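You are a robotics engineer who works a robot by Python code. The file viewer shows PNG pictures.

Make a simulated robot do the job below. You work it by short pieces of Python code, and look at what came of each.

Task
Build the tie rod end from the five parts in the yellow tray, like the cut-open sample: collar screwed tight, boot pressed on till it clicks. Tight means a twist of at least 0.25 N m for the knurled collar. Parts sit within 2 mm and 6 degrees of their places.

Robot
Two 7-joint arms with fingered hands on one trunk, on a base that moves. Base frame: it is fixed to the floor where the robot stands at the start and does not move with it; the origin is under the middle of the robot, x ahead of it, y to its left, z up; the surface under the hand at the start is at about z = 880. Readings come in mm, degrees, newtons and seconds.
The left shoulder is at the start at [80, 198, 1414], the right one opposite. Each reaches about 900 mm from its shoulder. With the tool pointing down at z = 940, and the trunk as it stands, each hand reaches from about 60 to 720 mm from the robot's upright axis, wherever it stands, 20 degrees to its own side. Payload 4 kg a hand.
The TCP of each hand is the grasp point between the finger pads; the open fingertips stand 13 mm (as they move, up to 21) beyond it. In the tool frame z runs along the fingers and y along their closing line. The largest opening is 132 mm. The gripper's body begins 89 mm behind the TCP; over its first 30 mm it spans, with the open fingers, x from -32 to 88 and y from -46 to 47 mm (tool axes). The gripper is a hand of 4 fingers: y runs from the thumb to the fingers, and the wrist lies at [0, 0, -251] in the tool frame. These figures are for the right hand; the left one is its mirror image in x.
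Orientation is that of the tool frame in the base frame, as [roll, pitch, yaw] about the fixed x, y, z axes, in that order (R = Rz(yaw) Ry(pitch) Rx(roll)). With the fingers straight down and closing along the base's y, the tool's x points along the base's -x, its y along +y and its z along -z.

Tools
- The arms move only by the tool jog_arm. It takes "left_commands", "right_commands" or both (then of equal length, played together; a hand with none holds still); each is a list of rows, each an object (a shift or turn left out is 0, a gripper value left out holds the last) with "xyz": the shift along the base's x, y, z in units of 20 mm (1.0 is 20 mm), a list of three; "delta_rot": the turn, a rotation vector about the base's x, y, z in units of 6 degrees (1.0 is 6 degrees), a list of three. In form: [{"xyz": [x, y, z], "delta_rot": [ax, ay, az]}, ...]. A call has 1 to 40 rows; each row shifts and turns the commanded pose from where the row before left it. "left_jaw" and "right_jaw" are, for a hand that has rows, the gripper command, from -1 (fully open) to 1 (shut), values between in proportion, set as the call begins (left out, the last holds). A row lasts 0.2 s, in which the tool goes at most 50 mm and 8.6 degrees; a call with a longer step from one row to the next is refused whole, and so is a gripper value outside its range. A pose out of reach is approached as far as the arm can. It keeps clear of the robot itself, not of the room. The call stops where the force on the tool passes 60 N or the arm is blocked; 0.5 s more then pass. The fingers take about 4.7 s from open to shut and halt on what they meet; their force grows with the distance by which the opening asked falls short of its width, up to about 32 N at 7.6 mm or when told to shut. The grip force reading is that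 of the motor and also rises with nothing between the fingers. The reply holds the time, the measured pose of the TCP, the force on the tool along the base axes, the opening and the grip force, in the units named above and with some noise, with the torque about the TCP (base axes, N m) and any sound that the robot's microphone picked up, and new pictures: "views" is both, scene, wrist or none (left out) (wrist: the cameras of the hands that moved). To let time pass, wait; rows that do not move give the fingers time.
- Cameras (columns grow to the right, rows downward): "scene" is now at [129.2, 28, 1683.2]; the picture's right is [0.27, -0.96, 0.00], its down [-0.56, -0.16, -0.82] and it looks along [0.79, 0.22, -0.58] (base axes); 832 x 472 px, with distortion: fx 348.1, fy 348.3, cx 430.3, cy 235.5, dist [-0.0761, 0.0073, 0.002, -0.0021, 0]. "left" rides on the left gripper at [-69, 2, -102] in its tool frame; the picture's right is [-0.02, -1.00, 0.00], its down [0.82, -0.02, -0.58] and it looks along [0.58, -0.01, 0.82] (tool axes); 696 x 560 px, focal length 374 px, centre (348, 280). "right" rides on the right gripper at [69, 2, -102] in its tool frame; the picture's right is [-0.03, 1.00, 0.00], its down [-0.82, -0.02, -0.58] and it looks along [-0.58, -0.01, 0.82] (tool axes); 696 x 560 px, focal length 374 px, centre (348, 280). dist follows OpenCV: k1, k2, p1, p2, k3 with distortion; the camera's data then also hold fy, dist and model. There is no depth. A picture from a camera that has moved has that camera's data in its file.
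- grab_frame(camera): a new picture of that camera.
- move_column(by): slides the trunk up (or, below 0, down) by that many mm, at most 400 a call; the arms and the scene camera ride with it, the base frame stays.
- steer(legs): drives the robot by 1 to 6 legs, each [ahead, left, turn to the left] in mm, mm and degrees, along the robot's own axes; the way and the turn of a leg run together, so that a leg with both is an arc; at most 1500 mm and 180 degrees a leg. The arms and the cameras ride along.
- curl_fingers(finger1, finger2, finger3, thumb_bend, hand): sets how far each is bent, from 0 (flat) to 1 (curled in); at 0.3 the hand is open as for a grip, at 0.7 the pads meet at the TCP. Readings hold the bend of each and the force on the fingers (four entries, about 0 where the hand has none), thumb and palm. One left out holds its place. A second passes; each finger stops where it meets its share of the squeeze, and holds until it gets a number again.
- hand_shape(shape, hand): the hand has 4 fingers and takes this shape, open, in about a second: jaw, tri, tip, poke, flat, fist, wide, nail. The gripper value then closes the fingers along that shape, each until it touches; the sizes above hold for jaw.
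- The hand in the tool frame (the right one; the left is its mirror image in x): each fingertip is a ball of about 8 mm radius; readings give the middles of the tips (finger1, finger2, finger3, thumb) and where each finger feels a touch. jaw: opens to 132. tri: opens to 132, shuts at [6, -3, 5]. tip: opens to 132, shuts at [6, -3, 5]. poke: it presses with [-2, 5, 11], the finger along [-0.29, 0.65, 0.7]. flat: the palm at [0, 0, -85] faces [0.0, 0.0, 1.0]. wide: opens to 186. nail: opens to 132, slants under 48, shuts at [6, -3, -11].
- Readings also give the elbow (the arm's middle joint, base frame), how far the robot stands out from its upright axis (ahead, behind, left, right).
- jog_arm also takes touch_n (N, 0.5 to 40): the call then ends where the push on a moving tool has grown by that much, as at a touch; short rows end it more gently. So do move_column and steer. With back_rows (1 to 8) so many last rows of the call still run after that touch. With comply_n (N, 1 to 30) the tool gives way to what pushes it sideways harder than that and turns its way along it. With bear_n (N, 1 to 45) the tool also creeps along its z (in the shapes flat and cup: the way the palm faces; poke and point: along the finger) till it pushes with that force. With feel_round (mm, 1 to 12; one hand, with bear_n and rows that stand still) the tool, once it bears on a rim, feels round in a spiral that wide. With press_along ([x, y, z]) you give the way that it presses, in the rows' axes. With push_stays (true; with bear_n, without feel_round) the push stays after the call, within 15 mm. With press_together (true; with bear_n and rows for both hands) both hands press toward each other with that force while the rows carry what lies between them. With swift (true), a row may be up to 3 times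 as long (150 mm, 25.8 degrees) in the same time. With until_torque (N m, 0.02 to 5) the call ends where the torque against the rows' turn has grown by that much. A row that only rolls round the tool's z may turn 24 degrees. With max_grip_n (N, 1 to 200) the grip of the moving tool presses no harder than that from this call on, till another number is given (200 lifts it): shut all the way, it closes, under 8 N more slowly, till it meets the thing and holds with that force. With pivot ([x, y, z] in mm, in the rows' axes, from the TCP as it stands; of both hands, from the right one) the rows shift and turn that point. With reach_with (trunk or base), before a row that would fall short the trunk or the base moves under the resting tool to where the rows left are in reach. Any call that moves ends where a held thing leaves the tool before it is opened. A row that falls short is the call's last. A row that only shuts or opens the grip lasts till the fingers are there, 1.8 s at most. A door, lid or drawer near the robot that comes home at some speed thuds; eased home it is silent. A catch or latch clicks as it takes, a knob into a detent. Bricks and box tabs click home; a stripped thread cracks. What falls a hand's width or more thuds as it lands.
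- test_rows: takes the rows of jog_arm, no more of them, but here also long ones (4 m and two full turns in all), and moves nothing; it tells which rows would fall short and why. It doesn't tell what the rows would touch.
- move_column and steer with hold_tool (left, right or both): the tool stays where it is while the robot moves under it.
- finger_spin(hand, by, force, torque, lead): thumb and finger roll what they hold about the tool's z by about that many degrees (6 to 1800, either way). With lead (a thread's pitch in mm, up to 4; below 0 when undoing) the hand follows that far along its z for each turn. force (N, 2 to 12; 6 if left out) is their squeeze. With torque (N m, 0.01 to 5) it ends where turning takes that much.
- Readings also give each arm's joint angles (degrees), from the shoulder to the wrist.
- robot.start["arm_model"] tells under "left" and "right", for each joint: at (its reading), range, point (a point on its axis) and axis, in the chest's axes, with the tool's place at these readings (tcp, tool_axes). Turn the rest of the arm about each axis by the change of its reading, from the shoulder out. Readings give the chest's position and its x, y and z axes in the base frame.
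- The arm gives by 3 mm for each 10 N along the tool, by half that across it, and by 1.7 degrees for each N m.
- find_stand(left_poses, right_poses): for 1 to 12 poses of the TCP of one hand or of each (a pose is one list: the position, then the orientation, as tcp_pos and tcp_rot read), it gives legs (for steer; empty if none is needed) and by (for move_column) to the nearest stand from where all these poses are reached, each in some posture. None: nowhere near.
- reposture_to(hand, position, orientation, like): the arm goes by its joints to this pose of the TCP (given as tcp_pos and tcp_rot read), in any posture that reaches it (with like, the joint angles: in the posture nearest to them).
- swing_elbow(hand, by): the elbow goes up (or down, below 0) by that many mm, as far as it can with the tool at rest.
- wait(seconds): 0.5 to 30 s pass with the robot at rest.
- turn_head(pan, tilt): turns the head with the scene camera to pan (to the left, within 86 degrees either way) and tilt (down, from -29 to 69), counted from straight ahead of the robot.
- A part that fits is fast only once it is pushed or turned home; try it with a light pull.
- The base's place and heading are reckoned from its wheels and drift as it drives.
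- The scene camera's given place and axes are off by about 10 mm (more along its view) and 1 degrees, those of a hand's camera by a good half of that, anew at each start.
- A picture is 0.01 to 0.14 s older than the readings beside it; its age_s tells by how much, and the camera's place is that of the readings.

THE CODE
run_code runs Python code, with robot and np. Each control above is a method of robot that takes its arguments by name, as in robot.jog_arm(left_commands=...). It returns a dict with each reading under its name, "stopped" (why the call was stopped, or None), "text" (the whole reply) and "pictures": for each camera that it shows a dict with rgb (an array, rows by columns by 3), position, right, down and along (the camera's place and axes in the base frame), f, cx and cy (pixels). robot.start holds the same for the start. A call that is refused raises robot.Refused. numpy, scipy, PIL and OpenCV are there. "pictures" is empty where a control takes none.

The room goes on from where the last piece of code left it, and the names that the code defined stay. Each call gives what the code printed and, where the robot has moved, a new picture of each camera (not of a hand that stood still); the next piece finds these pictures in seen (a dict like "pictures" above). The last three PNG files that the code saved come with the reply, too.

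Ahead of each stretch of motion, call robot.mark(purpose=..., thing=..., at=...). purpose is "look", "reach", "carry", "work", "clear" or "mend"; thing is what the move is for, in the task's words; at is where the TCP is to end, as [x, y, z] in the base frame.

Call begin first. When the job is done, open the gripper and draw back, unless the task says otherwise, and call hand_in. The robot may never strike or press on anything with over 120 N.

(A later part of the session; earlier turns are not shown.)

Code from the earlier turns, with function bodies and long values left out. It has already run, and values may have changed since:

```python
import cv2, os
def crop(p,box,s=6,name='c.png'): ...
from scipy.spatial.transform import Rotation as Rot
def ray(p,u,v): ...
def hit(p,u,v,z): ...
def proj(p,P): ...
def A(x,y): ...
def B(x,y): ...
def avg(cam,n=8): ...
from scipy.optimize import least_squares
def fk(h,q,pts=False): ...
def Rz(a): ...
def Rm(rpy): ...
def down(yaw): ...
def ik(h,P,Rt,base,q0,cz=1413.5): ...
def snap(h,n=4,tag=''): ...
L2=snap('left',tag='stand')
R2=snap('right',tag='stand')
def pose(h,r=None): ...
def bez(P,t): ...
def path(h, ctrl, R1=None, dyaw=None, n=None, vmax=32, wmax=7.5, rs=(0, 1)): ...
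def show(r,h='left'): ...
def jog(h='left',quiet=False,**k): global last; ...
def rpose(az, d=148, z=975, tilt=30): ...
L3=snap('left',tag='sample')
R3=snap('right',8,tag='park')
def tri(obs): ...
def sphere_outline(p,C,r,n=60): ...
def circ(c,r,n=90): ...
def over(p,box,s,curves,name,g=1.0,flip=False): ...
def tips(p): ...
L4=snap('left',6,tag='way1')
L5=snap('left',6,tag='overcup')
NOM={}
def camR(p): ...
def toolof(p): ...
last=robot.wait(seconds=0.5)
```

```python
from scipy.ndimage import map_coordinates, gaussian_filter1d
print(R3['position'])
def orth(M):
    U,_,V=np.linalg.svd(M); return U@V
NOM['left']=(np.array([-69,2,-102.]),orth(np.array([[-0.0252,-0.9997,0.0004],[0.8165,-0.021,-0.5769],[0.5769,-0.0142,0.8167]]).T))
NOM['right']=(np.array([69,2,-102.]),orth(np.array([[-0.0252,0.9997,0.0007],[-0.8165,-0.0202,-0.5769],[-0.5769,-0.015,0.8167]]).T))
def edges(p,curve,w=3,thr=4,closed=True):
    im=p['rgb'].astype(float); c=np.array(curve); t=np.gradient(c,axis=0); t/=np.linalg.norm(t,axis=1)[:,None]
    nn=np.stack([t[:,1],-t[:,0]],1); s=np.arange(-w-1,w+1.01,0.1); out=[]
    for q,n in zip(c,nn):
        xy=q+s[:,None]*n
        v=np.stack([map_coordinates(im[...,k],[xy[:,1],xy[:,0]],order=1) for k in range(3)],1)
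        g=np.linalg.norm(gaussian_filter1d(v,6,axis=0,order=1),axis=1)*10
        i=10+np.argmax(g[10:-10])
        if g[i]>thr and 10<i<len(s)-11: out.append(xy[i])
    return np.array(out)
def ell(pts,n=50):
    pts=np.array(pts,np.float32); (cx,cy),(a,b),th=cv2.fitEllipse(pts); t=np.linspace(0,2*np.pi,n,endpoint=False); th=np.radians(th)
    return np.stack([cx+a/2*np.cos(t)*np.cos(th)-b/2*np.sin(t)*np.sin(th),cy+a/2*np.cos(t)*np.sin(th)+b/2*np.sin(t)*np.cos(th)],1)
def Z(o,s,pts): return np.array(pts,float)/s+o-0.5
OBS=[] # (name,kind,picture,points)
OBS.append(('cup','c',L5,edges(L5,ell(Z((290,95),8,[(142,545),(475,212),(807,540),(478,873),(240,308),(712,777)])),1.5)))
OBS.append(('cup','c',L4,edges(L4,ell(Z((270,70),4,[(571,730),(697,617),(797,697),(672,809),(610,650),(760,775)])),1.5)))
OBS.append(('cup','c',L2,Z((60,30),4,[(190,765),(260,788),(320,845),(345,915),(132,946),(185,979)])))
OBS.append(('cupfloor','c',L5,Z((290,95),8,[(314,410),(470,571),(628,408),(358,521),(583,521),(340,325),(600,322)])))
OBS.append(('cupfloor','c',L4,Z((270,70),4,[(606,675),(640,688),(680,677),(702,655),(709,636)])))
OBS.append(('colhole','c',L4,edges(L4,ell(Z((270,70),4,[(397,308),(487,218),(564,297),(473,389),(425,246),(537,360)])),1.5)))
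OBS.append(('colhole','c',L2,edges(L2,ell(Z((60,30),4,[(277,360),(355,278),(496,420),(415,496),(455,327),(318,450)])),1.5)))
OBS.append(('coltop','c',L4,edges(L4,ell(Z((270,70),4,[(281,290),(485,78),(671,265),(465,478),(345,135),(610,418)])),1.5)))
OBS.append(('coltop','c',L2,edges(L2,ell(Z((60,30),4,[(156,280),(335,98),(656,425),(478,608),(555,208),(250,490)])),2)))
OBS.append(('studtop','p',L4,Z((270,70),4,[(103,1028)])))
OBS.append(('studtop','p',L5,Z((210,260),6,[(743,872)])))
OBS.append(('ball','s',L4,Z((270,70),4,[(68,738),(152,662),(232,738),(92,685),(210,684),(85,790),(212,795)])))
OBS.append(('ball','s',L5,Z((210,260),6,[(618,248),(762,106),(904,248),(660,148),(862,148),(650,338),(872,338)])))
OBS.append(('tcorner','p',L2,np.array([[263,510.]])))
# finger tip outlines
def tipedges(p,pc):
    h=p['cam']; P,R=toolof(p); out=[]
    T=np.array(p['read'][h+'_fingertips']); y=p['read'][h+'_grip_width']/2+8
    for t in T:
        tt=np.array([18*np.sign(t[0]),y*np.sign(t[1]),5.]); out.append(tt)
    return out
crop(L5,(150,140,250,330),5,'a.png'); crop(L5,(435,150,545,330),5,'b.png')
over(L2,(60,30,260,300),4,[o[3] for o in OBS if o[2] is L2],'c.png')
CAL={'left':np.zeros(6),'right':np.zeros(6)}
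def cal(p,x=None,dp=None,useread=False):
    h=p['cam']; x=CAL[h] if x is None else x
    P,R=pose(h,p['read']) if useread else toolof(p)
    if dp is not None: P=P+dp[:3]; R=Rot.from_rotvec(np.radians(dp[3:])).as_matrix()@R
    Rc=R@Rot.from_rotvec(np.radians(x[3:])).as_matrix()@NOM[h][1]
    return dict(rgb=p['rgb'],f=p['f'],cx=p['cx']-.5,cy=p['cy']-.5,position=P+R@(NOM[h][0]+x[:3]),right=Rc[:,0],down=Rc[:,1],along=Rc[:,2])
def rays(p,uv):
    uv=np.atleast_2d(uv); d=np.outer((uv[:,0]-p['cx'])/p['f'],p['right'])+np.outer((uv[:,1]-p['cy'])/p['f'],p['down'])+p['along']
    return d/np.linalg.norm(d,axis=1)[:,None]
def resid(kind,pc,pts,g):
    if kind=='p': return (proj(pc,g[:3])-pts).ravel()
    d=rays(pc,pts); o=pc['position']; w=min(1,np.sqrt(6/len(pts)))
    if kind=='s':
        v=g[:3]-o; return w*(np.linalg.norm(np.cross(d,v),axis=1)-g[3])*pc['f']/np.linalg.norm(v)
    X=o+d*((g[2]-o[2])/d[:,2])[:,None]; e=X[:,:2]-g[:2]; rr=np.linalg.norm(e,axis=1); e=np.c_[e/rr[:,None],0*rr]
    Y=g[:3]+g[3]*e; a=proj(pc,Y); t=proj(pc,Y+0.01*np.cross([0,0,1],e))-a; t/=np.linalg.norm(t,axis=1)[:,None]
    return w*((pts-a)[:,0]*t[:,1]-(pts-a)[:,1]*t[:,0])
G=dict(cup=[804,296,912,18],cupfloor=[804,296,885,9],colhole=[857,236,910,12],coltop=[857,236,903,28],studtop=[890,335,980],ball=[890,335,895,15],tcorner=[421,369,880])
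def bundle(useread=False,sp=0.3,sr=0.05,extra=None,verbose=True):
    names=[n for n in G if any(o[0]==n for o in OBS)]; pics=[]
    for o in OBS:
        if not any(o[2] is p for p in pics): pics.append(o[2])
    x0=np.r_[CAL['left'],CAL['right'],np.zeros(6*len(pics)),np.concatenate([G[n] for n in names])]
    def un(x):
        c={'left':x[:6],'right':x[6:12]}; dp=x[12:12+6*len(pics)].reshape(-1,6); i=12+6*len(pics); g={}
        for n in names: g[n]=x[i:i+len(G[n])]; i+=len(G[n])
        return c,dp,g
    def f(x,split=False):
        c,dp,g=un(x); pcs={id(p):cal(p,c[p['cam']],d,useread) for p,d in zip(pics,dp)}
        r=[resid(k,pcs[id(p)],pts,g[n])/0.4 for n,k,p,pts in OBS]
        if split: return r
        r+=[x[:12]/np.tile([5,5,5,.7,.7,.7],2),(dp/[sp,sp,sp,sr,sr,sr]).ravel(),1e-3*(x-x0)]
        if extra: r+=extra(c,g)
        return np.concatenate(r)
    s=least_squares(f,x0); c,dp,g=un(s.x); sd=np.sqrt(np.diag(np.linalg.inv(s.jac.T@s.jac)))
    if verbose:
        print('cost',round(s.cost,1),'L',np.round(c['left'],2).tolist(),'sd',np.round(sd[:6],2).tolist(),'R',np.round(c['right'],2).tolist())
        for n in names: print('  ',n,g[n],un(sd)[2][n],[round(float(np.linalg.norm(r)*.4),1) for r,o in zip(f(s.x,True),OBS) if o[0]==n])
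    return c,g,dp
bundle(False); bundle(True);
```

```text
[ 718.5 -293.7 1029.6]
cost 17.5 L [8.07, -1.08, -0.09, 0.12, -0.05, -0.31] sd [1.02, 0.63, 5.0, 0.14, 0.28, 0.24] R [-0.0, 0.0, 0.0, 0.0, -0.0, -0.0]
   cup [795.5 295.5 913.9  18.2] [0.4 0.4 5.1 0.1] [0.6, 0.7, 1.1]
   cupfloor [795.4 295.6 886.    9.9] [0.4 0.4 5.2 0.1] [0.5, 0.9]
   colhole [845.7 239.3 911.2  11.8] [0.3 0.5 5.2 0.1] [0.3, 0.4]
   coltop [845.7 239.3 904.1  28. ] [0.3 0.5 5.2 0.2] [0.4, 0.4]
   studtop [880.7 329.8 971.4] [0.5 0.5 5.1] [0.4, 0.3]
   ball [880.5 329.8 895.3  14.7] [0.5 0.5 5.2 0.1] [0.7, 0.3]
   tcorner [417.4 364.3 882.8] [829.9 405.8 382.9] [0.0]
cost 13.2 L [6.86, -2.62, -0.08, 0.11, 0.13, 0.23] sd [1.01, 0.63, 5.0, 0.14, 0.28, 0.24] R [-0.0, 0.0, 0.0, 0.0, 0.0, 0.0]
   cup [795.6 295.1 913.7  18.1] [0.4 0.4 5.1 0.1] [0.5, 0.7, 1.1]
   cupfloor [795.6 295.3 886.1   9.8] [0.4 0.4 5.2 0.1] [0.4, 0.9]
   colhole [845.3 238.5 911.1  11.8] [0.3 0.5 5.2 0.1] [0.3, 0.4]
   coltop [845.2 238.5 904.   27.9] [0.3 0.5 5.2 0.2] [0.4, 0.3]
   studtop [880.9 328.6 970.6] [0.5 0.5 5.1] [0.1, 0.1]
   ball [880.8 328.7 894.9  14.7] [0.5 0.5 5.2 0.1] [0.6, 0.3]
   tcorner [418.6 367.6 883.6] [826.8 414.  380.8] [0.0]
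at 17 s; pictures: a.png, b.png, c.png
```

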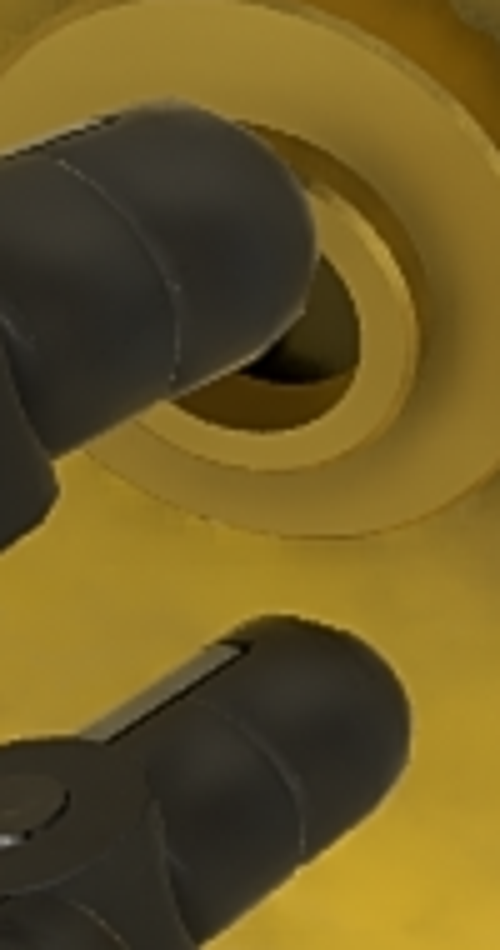

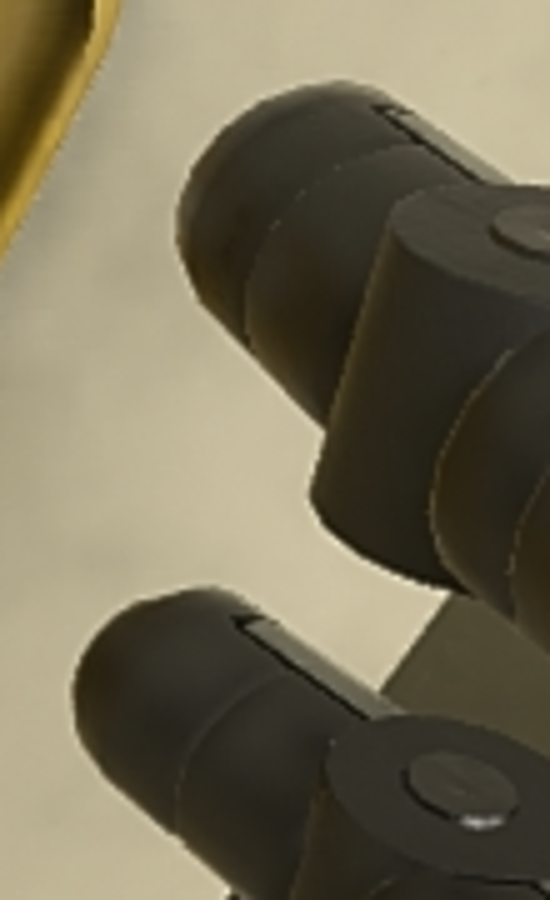

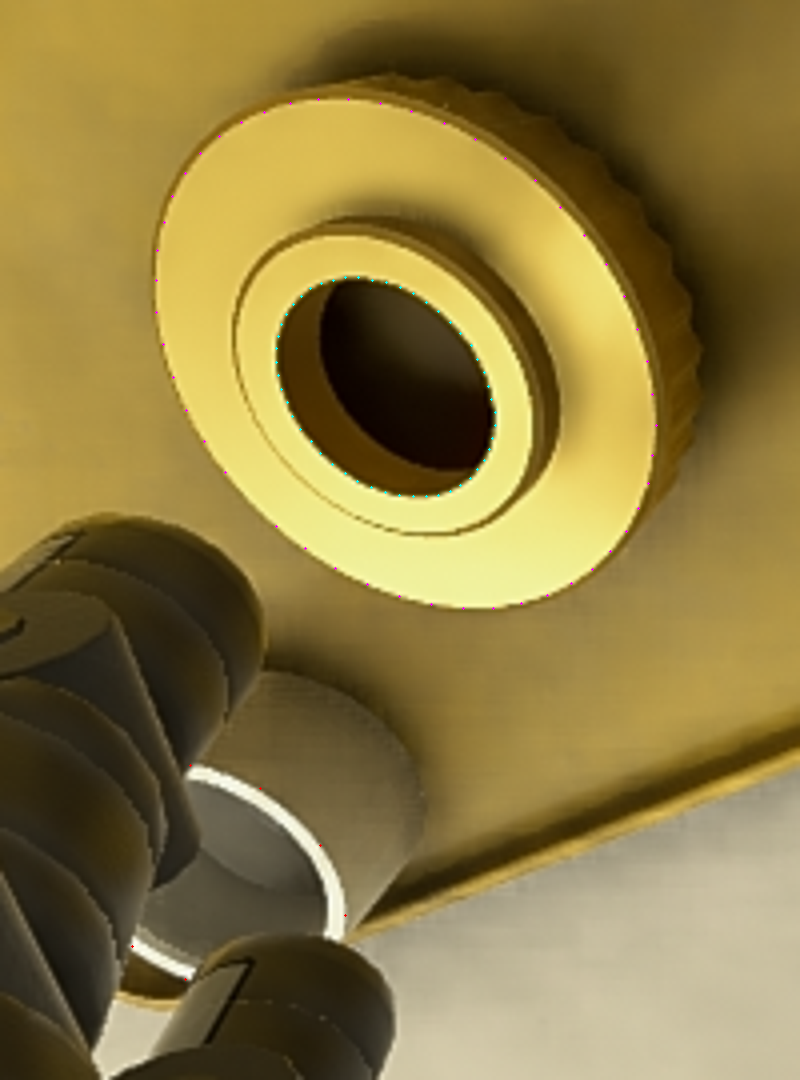

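```python
FT=[('left',[-18,47.4,5],Z((150,140),5,[(200,104),(260,135),(302,188),(317,245),(305,300)])),
('left',[18,47.4,5],Z((150,140),5,[(300,616),(360,637),(400,683),(411,730),(392,785)])),
('left',[-18,-47.4,5],Z((435,150),5,[(310,84),(250,108),(198,160),(176,225),(192,285)])),
('left',[18,-47.4,5],Z((435,150),5,[(185,589),(125,606),(85,645),(72,695),(92,755)])),
('left',[-18,73.9,5],Z((0,130),2,[(185,57),(220,65),(245,88),(252,112)])),
('left',[18,73.9,5],Z((0,130),2,[(268,266),(298,275),(317,302)])),
('left',[-18,-73.9,5],Z((0,130),2,[(1180,78),(1140,88),(1116,112),(1111,135)])),
('left',[18,-73.9,5],Z((0,130),2,[(1095,280),(1060,289),(1044,315)])),
('right',[18,-73.9,5],Z((0,130),2,[(225,135),(262,144),(284,165),(291,187)])),
('right',[-18,-73.9,5],Z((0,130),2,[(305,320),(338,330),(354,358)])),
('right',[18,73.9,5],Z((0,130),2,[(1170,123),(1133,133),(1110,156),(1104,178)])),
('right',[-18,73.9,5],Z((0,130),2,[(1092,310),(1060,320),(1044,348)]))]
def toolcam(h,x):
    Rc=Rot.from_rotvec(np.radians(x[3:])).as_matrix()@NOM[h][1]
    return dict(f=373.9,cx=347.5,cy=279.5,position=NOM[h][0]+x[:3],right=Rc[:,0],down=Rc[:,1],along=Rc[:,2])
def extra(c,g):
    return [resid('s',toolcam(h,c[h]),pts,np.r_[t,8.])/1.5 for h,t,pts in FT]
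OBS.append(('colhole','c',L5,Z((150,140),5,[(360,320),(345,385),(265,432),(200,418),(330,258)])))
OBS.append(('coltop','c',L5,Z((150,140),5,[(320,537),(200,518),(440,519)])))
bundle(False,.5,.1,extra); c,g,dp=bundle(True,.5,.1,extra)
print([np.round(r*1.5,1).tolist() for r in extra(c,g)])
crop(R3,(265,120,500,330),5,'a.png'); crop(L3,(265,440,455,535),7,'b.png')
```

```text
cost 35.3 L [7.85, -2.55, -0.76, 0.05, -0.07, 0.1] sd [0.45, 0.42, 0.33, 0.14, 0.19, 0.14] R [2.28, -0.84, -1.59, 0.04, 0.1, -0.57]
   cup [795.2 296.3 913.3  18.3] [0.4 0.5 0.9 0.1] [0.6, 0.7, 1.1]
   cupfloor [795.1 296.3 885.2   9.9] [0.4 0.5 1.2 0.1] [0.4, 0.9]
   colhole [845.3 239.4 910.   11.9] [0.4 0.4 0.9 0.1] [0.4, 0.7, 1.2]
   coltop [845.3 239.6 902.6  28.4] [0.4 0.4 1.  0.1] [0.7, 0.4, 1.4]
   studtop [881.1 330.2 971.2] [0.5 0.6 0.7] [0.2, 0.2]
   ball [881.  330.2 894.5  14.8] [0.5 0.6 1.1 0.1] [0.6, 0.2]
   tcorner [418.  366.5 883.8] [826.9 412.4 382.2] [0.0]
cost 29.8 L [7.77, -2.79, -0.91, 0.02, -0.1, 0.25] sd [0.46, 0.43, 0.33, 0.14, 0.19, 0.14] R [2.28, -0.84, -1.59, 0.04, 0.1, -0.57]
   cup [795.9 295.1 914.5  18.1] [0.4 0.5 0.9 0.1] [0.5, 0.7, 1.1]
   cupfloor [795.8 295.2 886.7   9.8] [0.4 0.5 1.2 0.1] [0.4, 0.9]
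   colhole [845.2 238.8 911.   11.8] [0.4 0.4 0.9 0.1] [0.4, 0.6, 1.1]
   coltop [845.2 239.1 903.7  28.1] [0.4 0.4 1.  0.1] [0.7, 0.4, 1.4]
   studtop [880.8 328.6 971.4] [0.5 0.6 0.7] [0.2, 0.1]
   ball [880.9 328.6 895.5  14.7] [0.5 0.6 1.1 0.1] [0.6, 0.2]
   tcorner [419.2 368.1 882.8] [824.7 415.3 384. ] [0.0]
[[0.7, 0.7, 0.4, 0.2, -0.2], [-0.4, -0.3, 0.1, 0.5, 0.3], [0.5, 0.1, 0.1, 0.4, -0.3], [-0.4, 0.0, 0.6, 0.5, -0.1], [0.0, 0.9, 0.5, -0.6], [-1.4, -0.8, 0.1], [-0.1, 0.3, 0.3, -0.5], [-1.2, -0.2, 0.0], [0.7, 0.5, 0.1, -0.2], [-0.9, -0.4, 0.6], [0.3, -0.2, -0.3, -0.4], [-0.5, 0.4, 1.2]]
at 17 s; pictures: a.png, b.png
```

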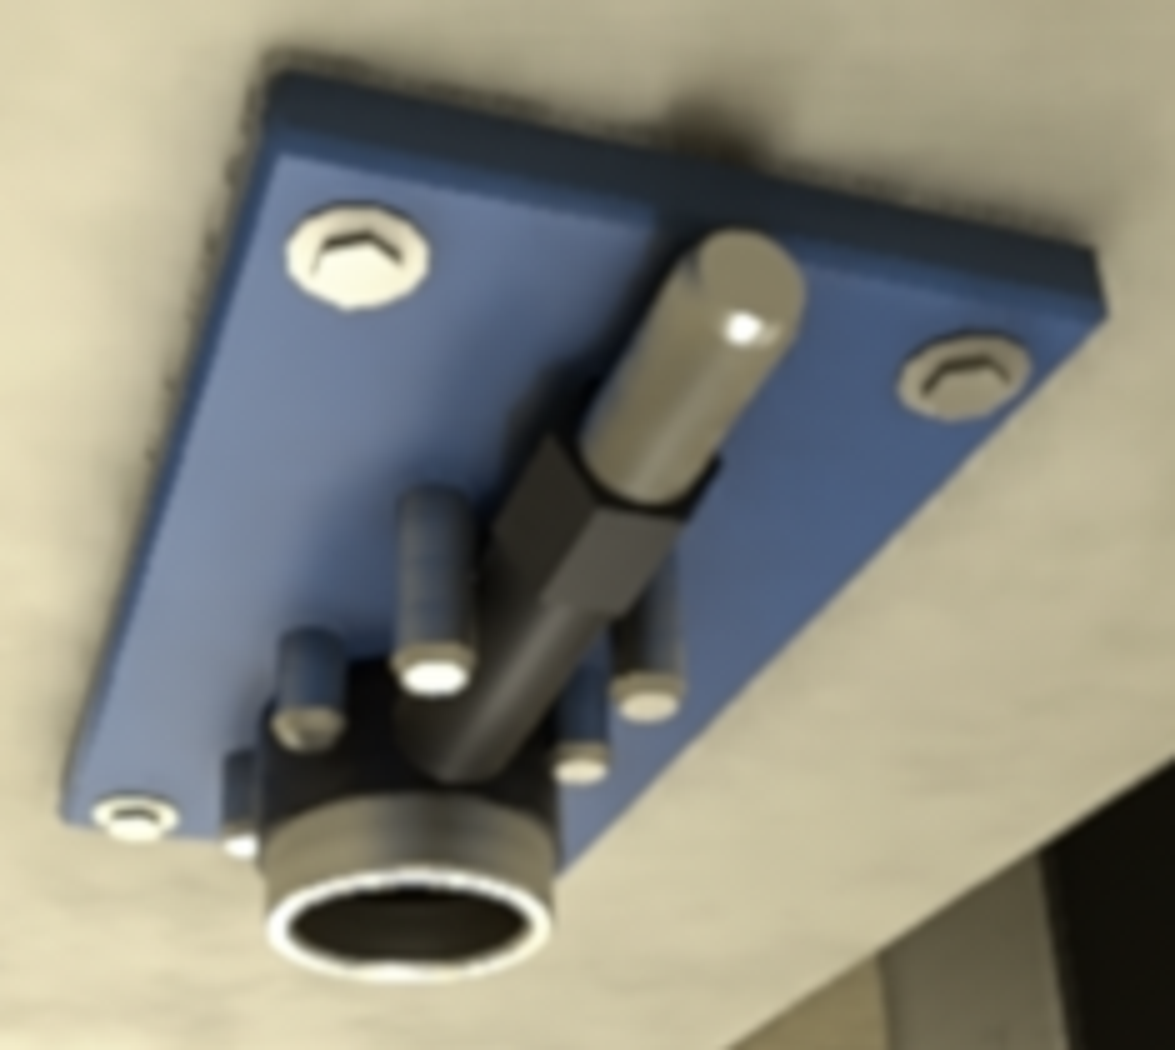

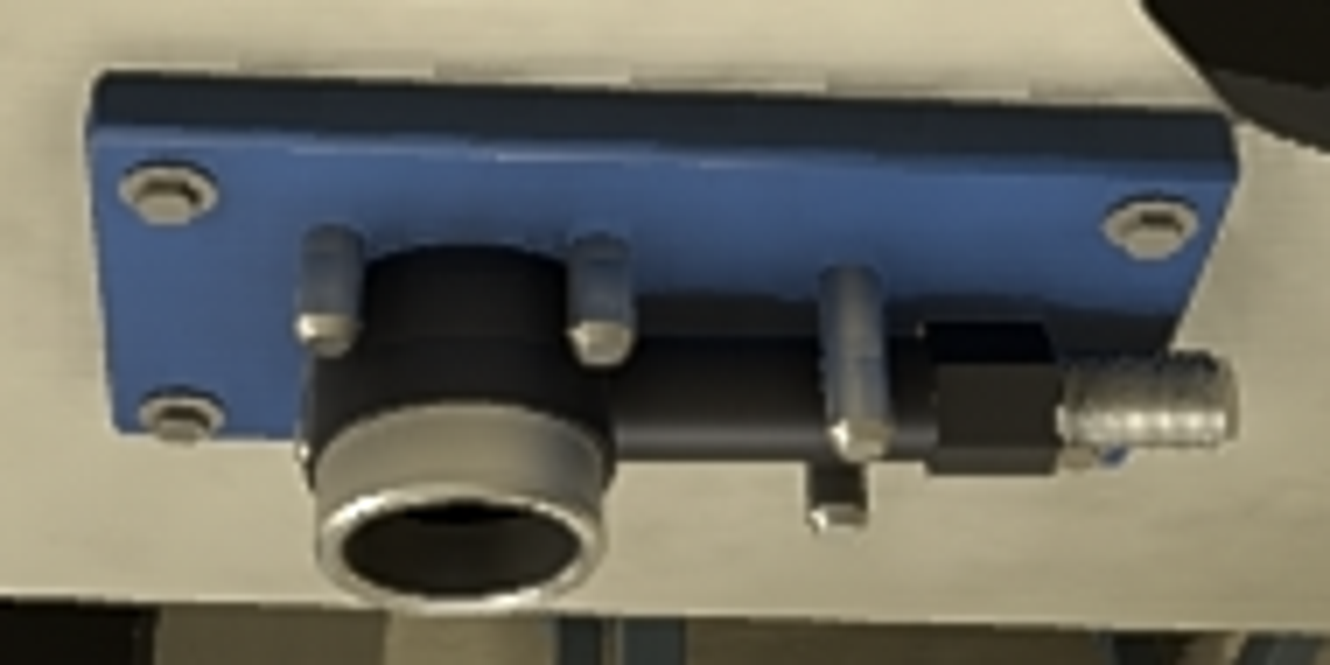

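```python
CAL.update(c)
a=lambda *q:Z((265,120),5,q); b=lambda *q:Z((265,440),7,q)
for n,pr,pl,g0 in [('bolt_fr',(358,272),(1150,242),[660,-140,896]),('bolt_fl',(135,831),(166,209),[640,10,896]),('pin_f',(435,678),(862,443),[630,-110,920]),('pin_n',(647,706),(840,520),[600,-110,920]),('pin_h',(307,735),(600,349),[630,-65,910])]:
    G[n]=g0; OBS.append((n,'p',R3,a(pr))); OBS.append((n,'p',L3,b(pl)))
G['bore']=[607,-47,927,18.5]
OBS.append(('bore','c',L3,b((341,548),(462,499),(583,548),(462,596),(376,514),(548,514),(376,582),(548,582))))
OBS.append(('bore','c',R3,a((286,924),(410,880),(536,924),(410,968),(322,893),(499,893),(322,955),(499,955))))
bundle(False,.6,.1,extra); c,g,dp=bundle(True,.6,.1,extra); CAL.update(c); G.update(g)
pc=cal(L3)
b1=hit(pc,254,296,880); b2=hit(pc,509,223,880)
for z in (930,935,940): print(z,b1,hit(pc,235,352.5,z),np.linalg.norm(hit(pc,418.5,349.5,z+4)-hit(pc,479,335.5,z+4)))
```

```text
cost 51.6 L [7.01, -2.07, -0.54, 0.21, 0.29, -0.03] sd [0.36, 0.42, 0.33, 0.14, 0.14, 0.13] R [2.16, -0.94, -1.28, 0.05, 0.05, -0.7]
   cup [794.9 296.2 914.1  18.3] [0.4 0.6 1.  0.1] [0.5, 0.6, 1.1]
   cupfloor [794.8 296.3 886.5   9.9] [0.5 0.6 1.2 0.1] [0.4, 0.9]
   colhole [845.  239.6 910.3  11.9] [0.4 0.4 1.  0.1] [0.3, 0.7, 1.3]
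   coltop [845.  239.8 903.1  28.4] [0.4 0.5 1.1 0.2] [0.6, 0.5, 1.5]
   studtop [880.8 330.1 971.6] [0.6 0.7 0.8] [0.1, 0.1]
   ball [880.5 330.2 895.6  14.8] [0.6 0.7 1.2 0.1] [0.6, 0.3]
   tcorner [416.7 366.1 886.3] [830.2 410.2 377.4] [0.0]
   bolt_fr [ 660.3 -150.4  896.7] [0.8 1.  1.1] [0.3, 0.6]
   bolt_fl [639.2   1.6 896.7] [1.8 1.1 1.4] [0.0, 0.0]
   pin_f [ 632.3 -108.8  918.5] [1.1 1.1 1. ] [0.2, 0.4]
   pin_n [ 603.9 -112.6  918.1] [1.2 1.1 1.1] [0.5, 0.8]
   pin_h [633.5 -67.8 908.3] [1.3 1.1 1.1] [0.2, 0.2]
   bore [609.5 -51.1 928.4  18.7] [1.4 1.1 1.1 0.2] [1.4, 0.8]
cost 48.2 L [6.75, -2.27, -0.6, 0.2, 0.36, 0.12] sd [0.36, 0.42, 0.33, 0.14, 0.14, 0.13] R [2.23, -0.95, -1.28, 0.05, 0.04, -0.71]
   cup [795.5 295.1 915.4  18. ] [0.4 0.6 1.  0.1] [0.5, 0.7, 1.1]
   cupfloor [795.5 295.2 888.2   9.7] [0.5 0.6 1.2 0.1] [0.4, 0.9]
   colhole [844.9 239.1 911.5  11.8] [0.4 0.4 1.  0.1] [0.3, 0.6, 1.1]
   coltop [844.9 239.3 904.3  28.1] [0.4 0.4 1.1 0.2] [0.6, 0.5, 1.6]
   studtop [880.5 328.5 972. ] [0.6 0.7 0.8] [0.2, 0.1]
   ball [880.2 328.6 897.   14.6] [0.6 0.7 1.2 0.1] [0.6, 0.2]
   tcorner [417.6 367.7 886. ] [828.8 413.  377.6] [0.0]
   bolt_fr [ 660.3 -149.9  896.3] [0.8 1.  1.1] [0.3, 0.5]
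   bolt_fl [639.4   2.1 896.3] [1.8 1.1 1.4] [0.1, 0.1]
   pin_f [ 632.3 -108.4  918.2] [1.1 1.1 1. ] [0.3, 0.4]
   pin_n [ 603.9 -112.1  917.8] [1.2 1.1 1.1] [0.6, 0.8]
   pin_h [633.6 -67.4 908. ] [1.3 1.1 1.1] [0.2, 0.2]
   bore [609.6 -50.6 928.1  18.7] [1.4 1.1 1.1 0.2] [1.4, 0.8]
930 [857.9  54.  880. ] [848.5  56.1 930. ] 38.880223740183126
935 [857.9  54.  880. ] [854.1  55.  935. ] 37.74529702679419
940 [857.9  54.  880. ] [859.7  53.9 940. ] 36.6103703134052
at 17 s; pictures: none, as the robot has not moved
```

```python
robot.mark(purpose='reach',thing='white cup (lower seat)',at=[795.6,295.2,913])
r=jog(left_commands=path('left',[[796,295.2,950],[795.6,295.2,913]],down(25),n=9),left_jaw=0.364)
L6=snap('left',4,tag='atcup')
print(toolof(L6)[0])
over(L6,(230,170,470,390),5,[proj(cal(L6,useread=True),circ(G['cup'][:3],G['cup'][3]))],'a.png')
```

```text
stopped: None
  clock: 18.8
  left_tcp_pos: [792.8, 292.2, 913.2]
  left_tcp_rot: [179.8, 0.4, 24.9]
  left_ft_force: [0.9, 0.0, -0.2]
  left_wrist_torque: [0.02, -0.02, -0.01]
  left_grip_width: 42.0
  left_gripper_force: 0.1
  left_shape: jaw
  left_bend: [0.57, 0.57, 0.57, 0.57]
  left_finger forces: [0.0, 0.0, 0.0, 0.1, 0.0, 0.0]
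  left_fingertips: [[-18.5, 28.6, 4.0], [17.9, 29.2, 4.9], [18.2, -29.6, 5.1], [-17.9, -29.1, 4.8]]
  left_joint angles: [33.8, -20.5, 32.9, 95.7, 53.5, -139.2, -29.4]
  left joints allow a turn about the tool's z of: [150.0, -210.0]
[791.8 293.8 913.9]
at 19 s; pictures: scene, left, a.png
```

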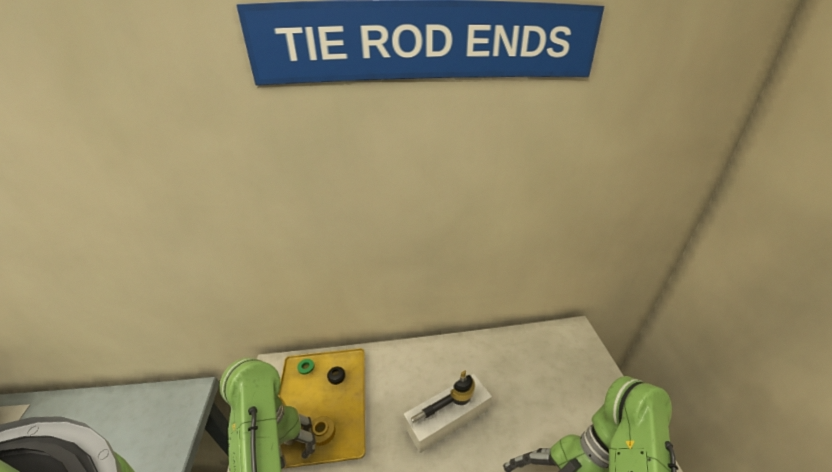

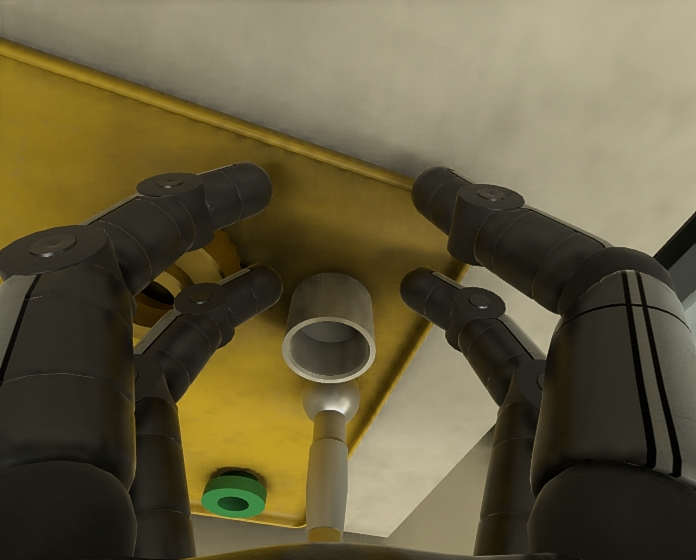

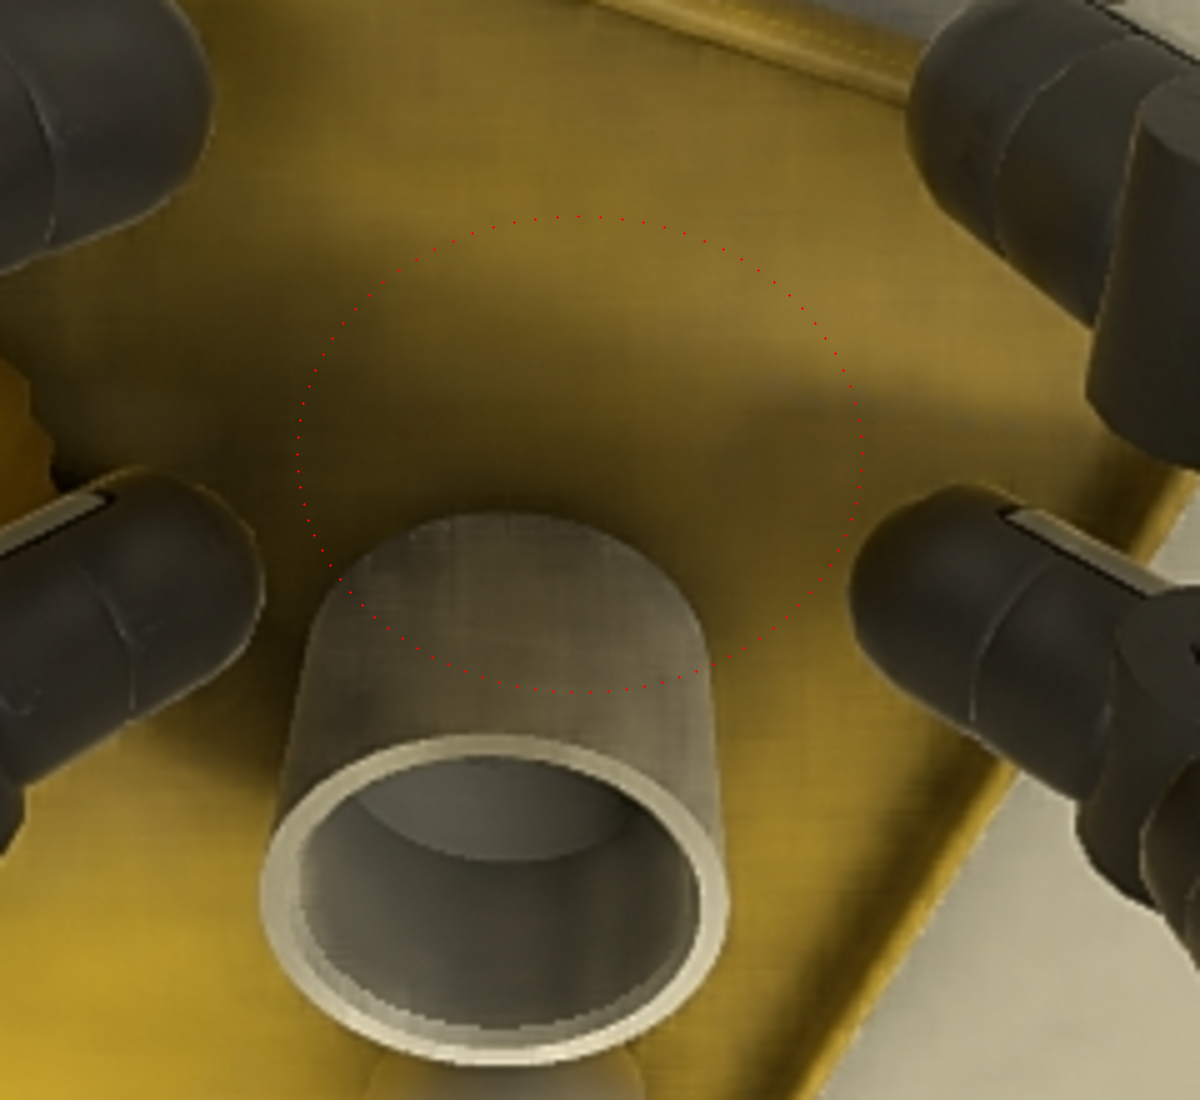

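```python
def fitc(pc,pts,g0,fix=(),kind='c'):
    g0=np.array(g0,float); fr=[i for i in range(len(g0)) if i not in fix]
    def f(x):
        g=g0.copy(); g[fr]=x; return resid(kind,pc,pts,g)
    s=least_squares(f,g0[fr],loss='soft_l1',f_scale=.3); g=g0.copy(); g[fr]=s.x; return g,round(float(np.linalg.norm(s.fun)),2)
pc=cal(L6,useread=True); p5=cal(L5,useread=True)
gp=edges(L5,ell(Z((210,260),6,[(95,892),(250,808),(420,915),(268,1010),(150,828),(370,990)])),1.5)
gg=fitc(p5,gp,[1020,320,898.5,21],fix=(2,))[0]; print('green',gg)
trayl=np.linspace(hit(p5,100,0,888),hit(p5,440,125,888),60)
over(L6,(0,0,696,560),2,[proj(pc,circ(G['coltop'][:3],28)),sphere_outline(pc,G['ball'][:3],14.7),proj(pc,circ(gg[:3],gg[3])),proj(pc,trayl)],'a.png')
cp=edges(L6,ell(Z((230,170),5,[(260,895),(495,733),(730,905),(495,1066),(330,780),(660,1020)])),1.5)
print(fitc(pc,cp,[830,305,914.5,18.15],fix=(3,)),fitc(pc,cp,[830,305,914.5,18.15],fix=(2,)))
print(last['text'])
S6=avg('scene',6); crop(S6,(255,395,365,472),10,'b.png')
```

```text
green [1009.2  316.8  898.5   21. ]
(array([835.4, 307.2, 914.1,  18.1]), 0.59) (array([835. , 307. , 914.5,  18.1]), 0.59)
clock: 18.8
left_tcp_pos: [792.8, 292.2, 913.2]
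left_tcp_rot: [179.8, 0.4, 24.9]
left_ft_force: [0.9, 0.0, -0.2]
left_wrist_torque: [0.02, -0.02, -0.01]
left_grip_width: 42.0
left_gripper_force: 0.1
left_shape: jaw
left_bend: [0.57, 0.57, 0.57, 0.57]
left_finger forces: [0.0, 0.0, 0.0, 0.1, 0.0, 0.0]
left_fingertips: [[-18.5, 28.6, 4.0], [17.9, 29.2, 4.9], [18.2, -29.6, 5.1], [-17.9, -29.1, 4.8]]
left_joint angles: [33.8, -20.5, 32.9, 95.7, 53.5, -139.2, -29.4]
left_elbow: [504.7, 200.9, 1107.1]
right_tcp_pos: [673.9, -190.8, 978.0]
right_tcp_rot: [180.0, 30.2, -65.0]
right_ft_force: [0.4, -0.4, 0.6]
right_wrist_torque: [0.0, 0.01, 0.03]
right_grip_width: 131.8
right_gripper_force: 0.0
right_shape: jaw
right_bend: [0.3, 0.3, 0.3, 0.3]
right_finger forces: [0.1, 0.2, 0.1, 0.0, 0.0, 0.1]
right_fingertips: [[17.7, 74.0, 4.9], [-17.8, 73.6, 4.8], [-18.2, -73.9, 4.8], [17.3, -74.2, 4.4]]
right_joint angles: [4.1, -34.0, 82.4, 48.3, 132.9, 160.1, -108.8]
right_elbow: [436.7, -199.6, 1195.4]
left joints allow a turn about the tool's z of: [150.0, -210.0]
trunk travel left (down, up): [-827.0, 13.0]
robot x, y, heading: [364.5, 33.5, -16.0]
stands out: [503.0, 275.0, 439.0, 277.0]
chest position: [364.2, 30.5, 1418.0]
chest axes: [[0.9608, -0.2773, -0.0013], [0.2773, 0.9608, -0.0004], [0.0013, 0.0, 1.0]]
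head pan, tilt: [15.7, 35.3]
at 19 s; pictures: a.png, b.png
```

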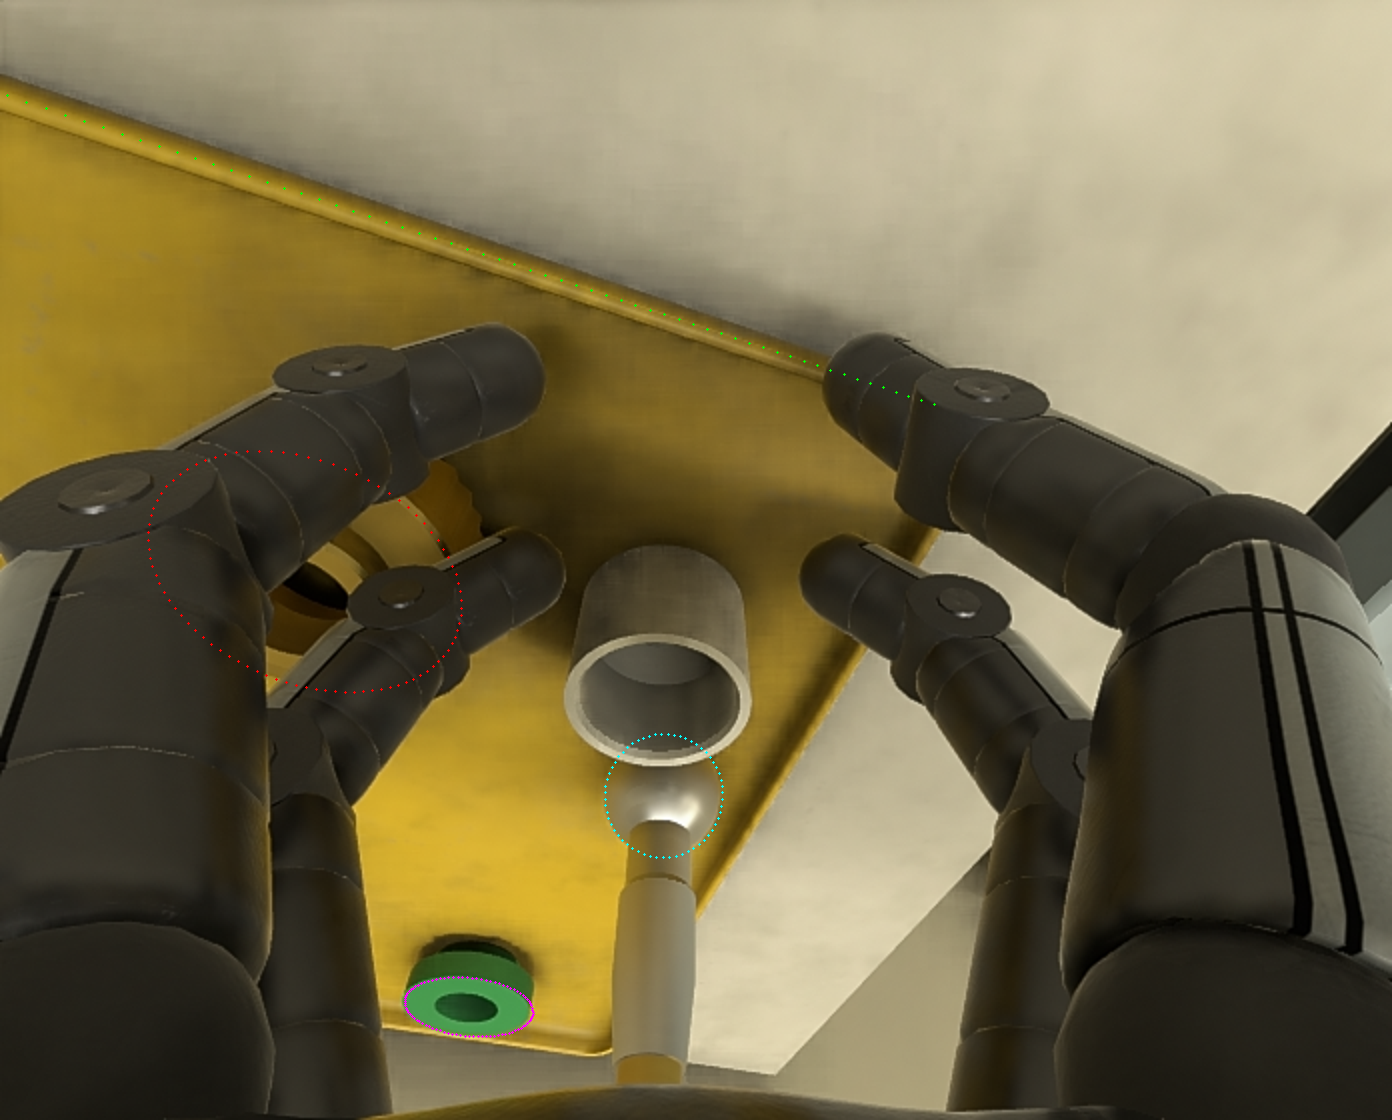

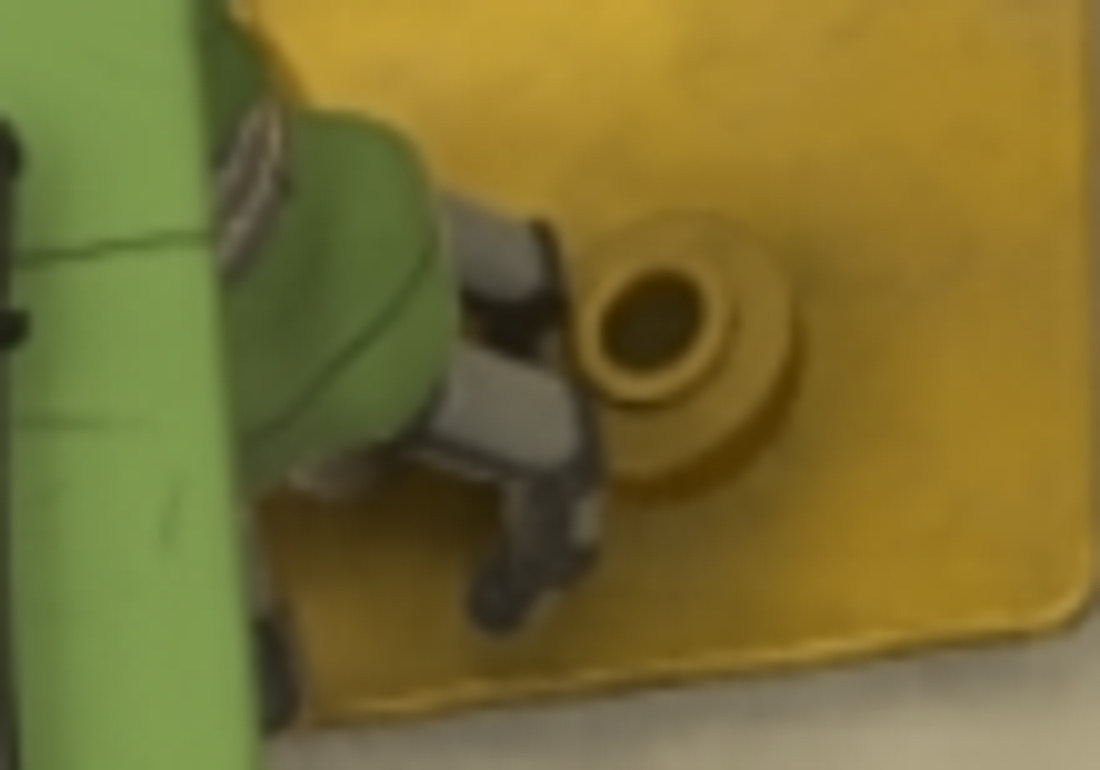

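```python
robot.mark(purpose='mend',thing='white cup (lower seat)',at=[835,307,913])
r=jog(left_commands=path('left',[[792,292,942],[815,300,946],[834,306.5,936]],dyaw=-13,n=10,rs=(0.3,1)))
L7=snap('left',4,tag='cup2')
pc=cal(L7,useread=True)
def track(p,g,fix=(2,),ws=(5,1.5),useread=True,mask=None):
    pc=cal(p,useread=useread); g=np.array(g,float)
    for w in ws:
        cu=proj(pc,circ(g[:3],g[3],70)); e=edges(p,cu,w)
        if mask: e=e[mask(e)]
        g,res=fitc(pc,e,g,fix)
    return g,res,len(e)
over(L7,(200,130,500,430),4,[proj(pc,circ([835.2,307.1,914.3],18.15)),sphere_outline(pc,G['ball'][:3],14.7)],'a.png')
```

```text
stopped: None
  clock: 21.9
  left_tcp_pos: [835.8, 308.3, 933.1]
  left_tcp_rot: [179.7, 0.4, 12.2]
  left_ft_force: [0.5, -0.4, -0.1]
  left_wrist_torque: [0.01, 0.03, -0.01]
  left_grip_width: 42.0
  left_gripper_force: 0.1
  left_shape: jaw
  left_bend: [0.57, 0.57, 0.57, 0.57]
  left_finger forces: [0.0, 0.0, 0.0, 0.0, 0.0, 0.0]
  left_fingertips: [[-18.5, 28.6, 4.0], [17.9, 29.2, 4.9], [18.2, -29.6, 5.1], [-17.9, -29.1, 4.8]]
  left_joint angles: [34.2, -12.3, 34.1, 88.8, 57.5, -144.4, -38.4]
  left joints allow a turn about the tool's z of: [140.0, -230.0]
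at 22 s; pictures: scene, left, a.png
```

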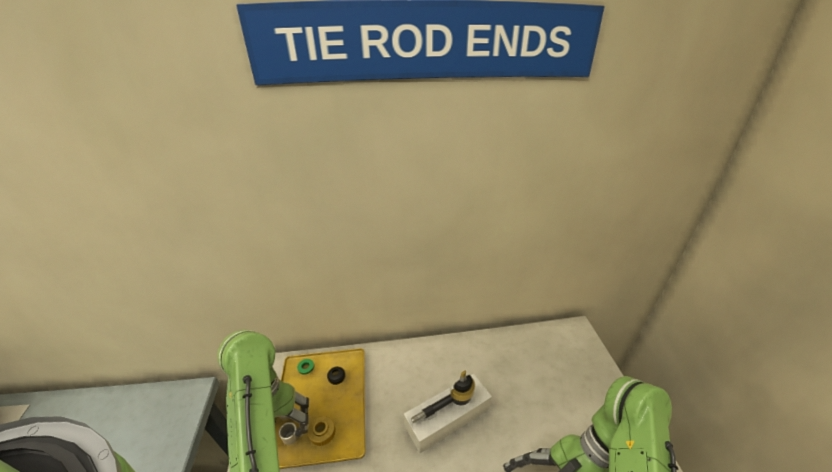

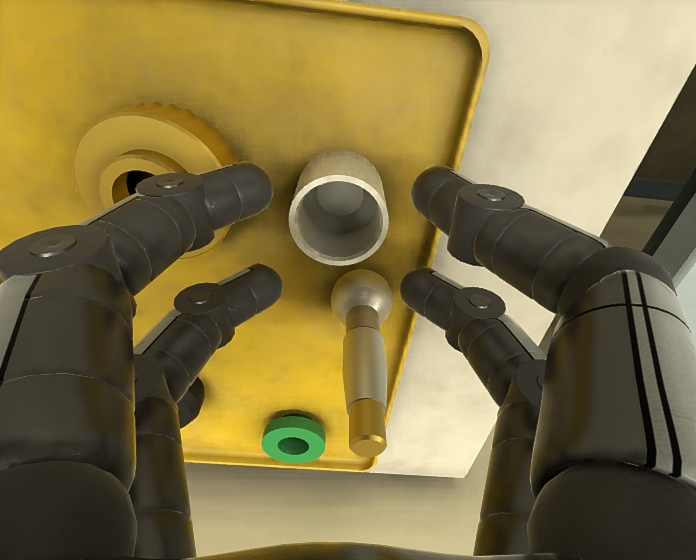

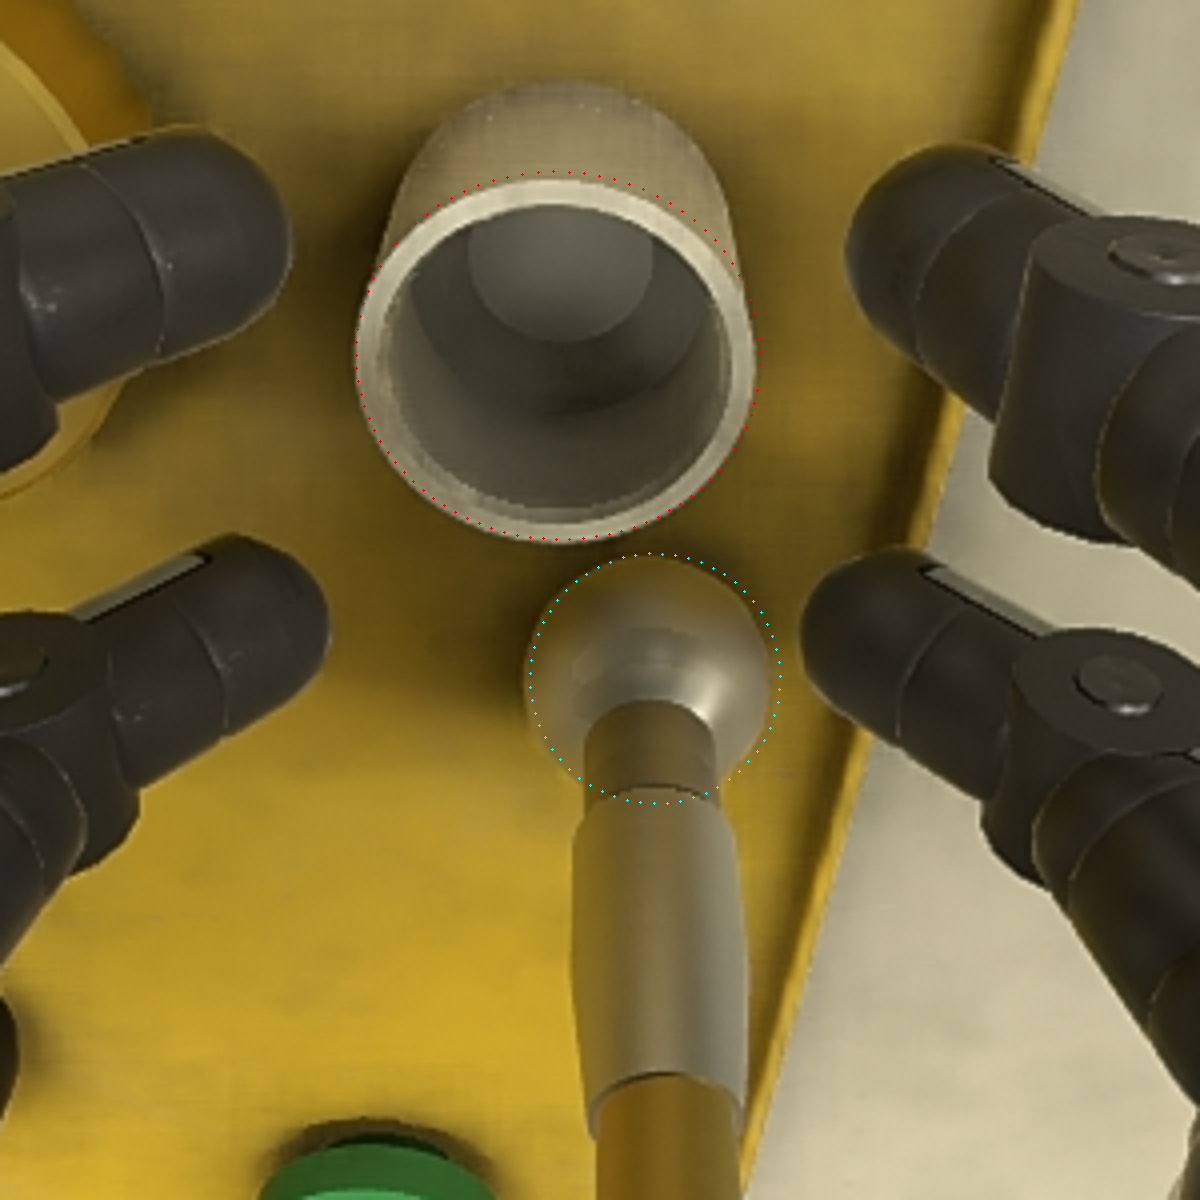

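```python
def lin(d,n,rot=(0,0,0)): return [dict(xyz=(np.array(d,float)/20/n).tolist(),delta_rot=(np.array(rot,float)/6/n).tolist()) for i in range(n)]
robot.mark(purpose='reach',thing='white cup (lower seat)',at=[835.8,307,913])
r=jog(left_commands=lin([0.5,-0.5,-20.5],5),touch_n=3)
L8=snap('left',4,tag='cup3')
g,res,n=track(L8,[835.8,307,914.3,18.15],fix=(3,),ws=(2.5,1.5)); print(g,res,n)
over(L8,(200,130,500,430),4,[proj(cal(L8,useread=True),circ(g[:3],g[3]))],'a.png')
```

```text
stopped: None
  clock: 23.2
  left_tcp_pos: [833.9, 307.0, 913.2]
  left_tcp_rot: [179.6, 0.2, 11.7]
  left_ft_force: [0.1, -0.6, 0.2]
  left_wrist_torque: [-0.02, 0.0, -0.01]
  left_grip_width: 42.0
  left_gripper_force: 0.0
  left_shape: jaw
  left_bend: [0.57, 0.57, 0.57, 0.57]
  left_finger forces: [0.0, 0.0, 0.0, 0.0, 0.0, 0.0]
  left_fingertips: [[-18.5, 28.6, 4.0], [17.9, 29.2, 4.9], [18.2, -29.6, 5.1], [-17.9, -29.1, 4.8]]
  left_joint angles: [34.1, -11.4, 30.1, 89.4, 53.3, -138.5, -43.2]
  left joints allow a turn about the tool's z of: [130.0, -230.0]
[837.5 307.1 912.1  18.1] 1.82 25
at 23 s; pictures: scene, left, a.png
```

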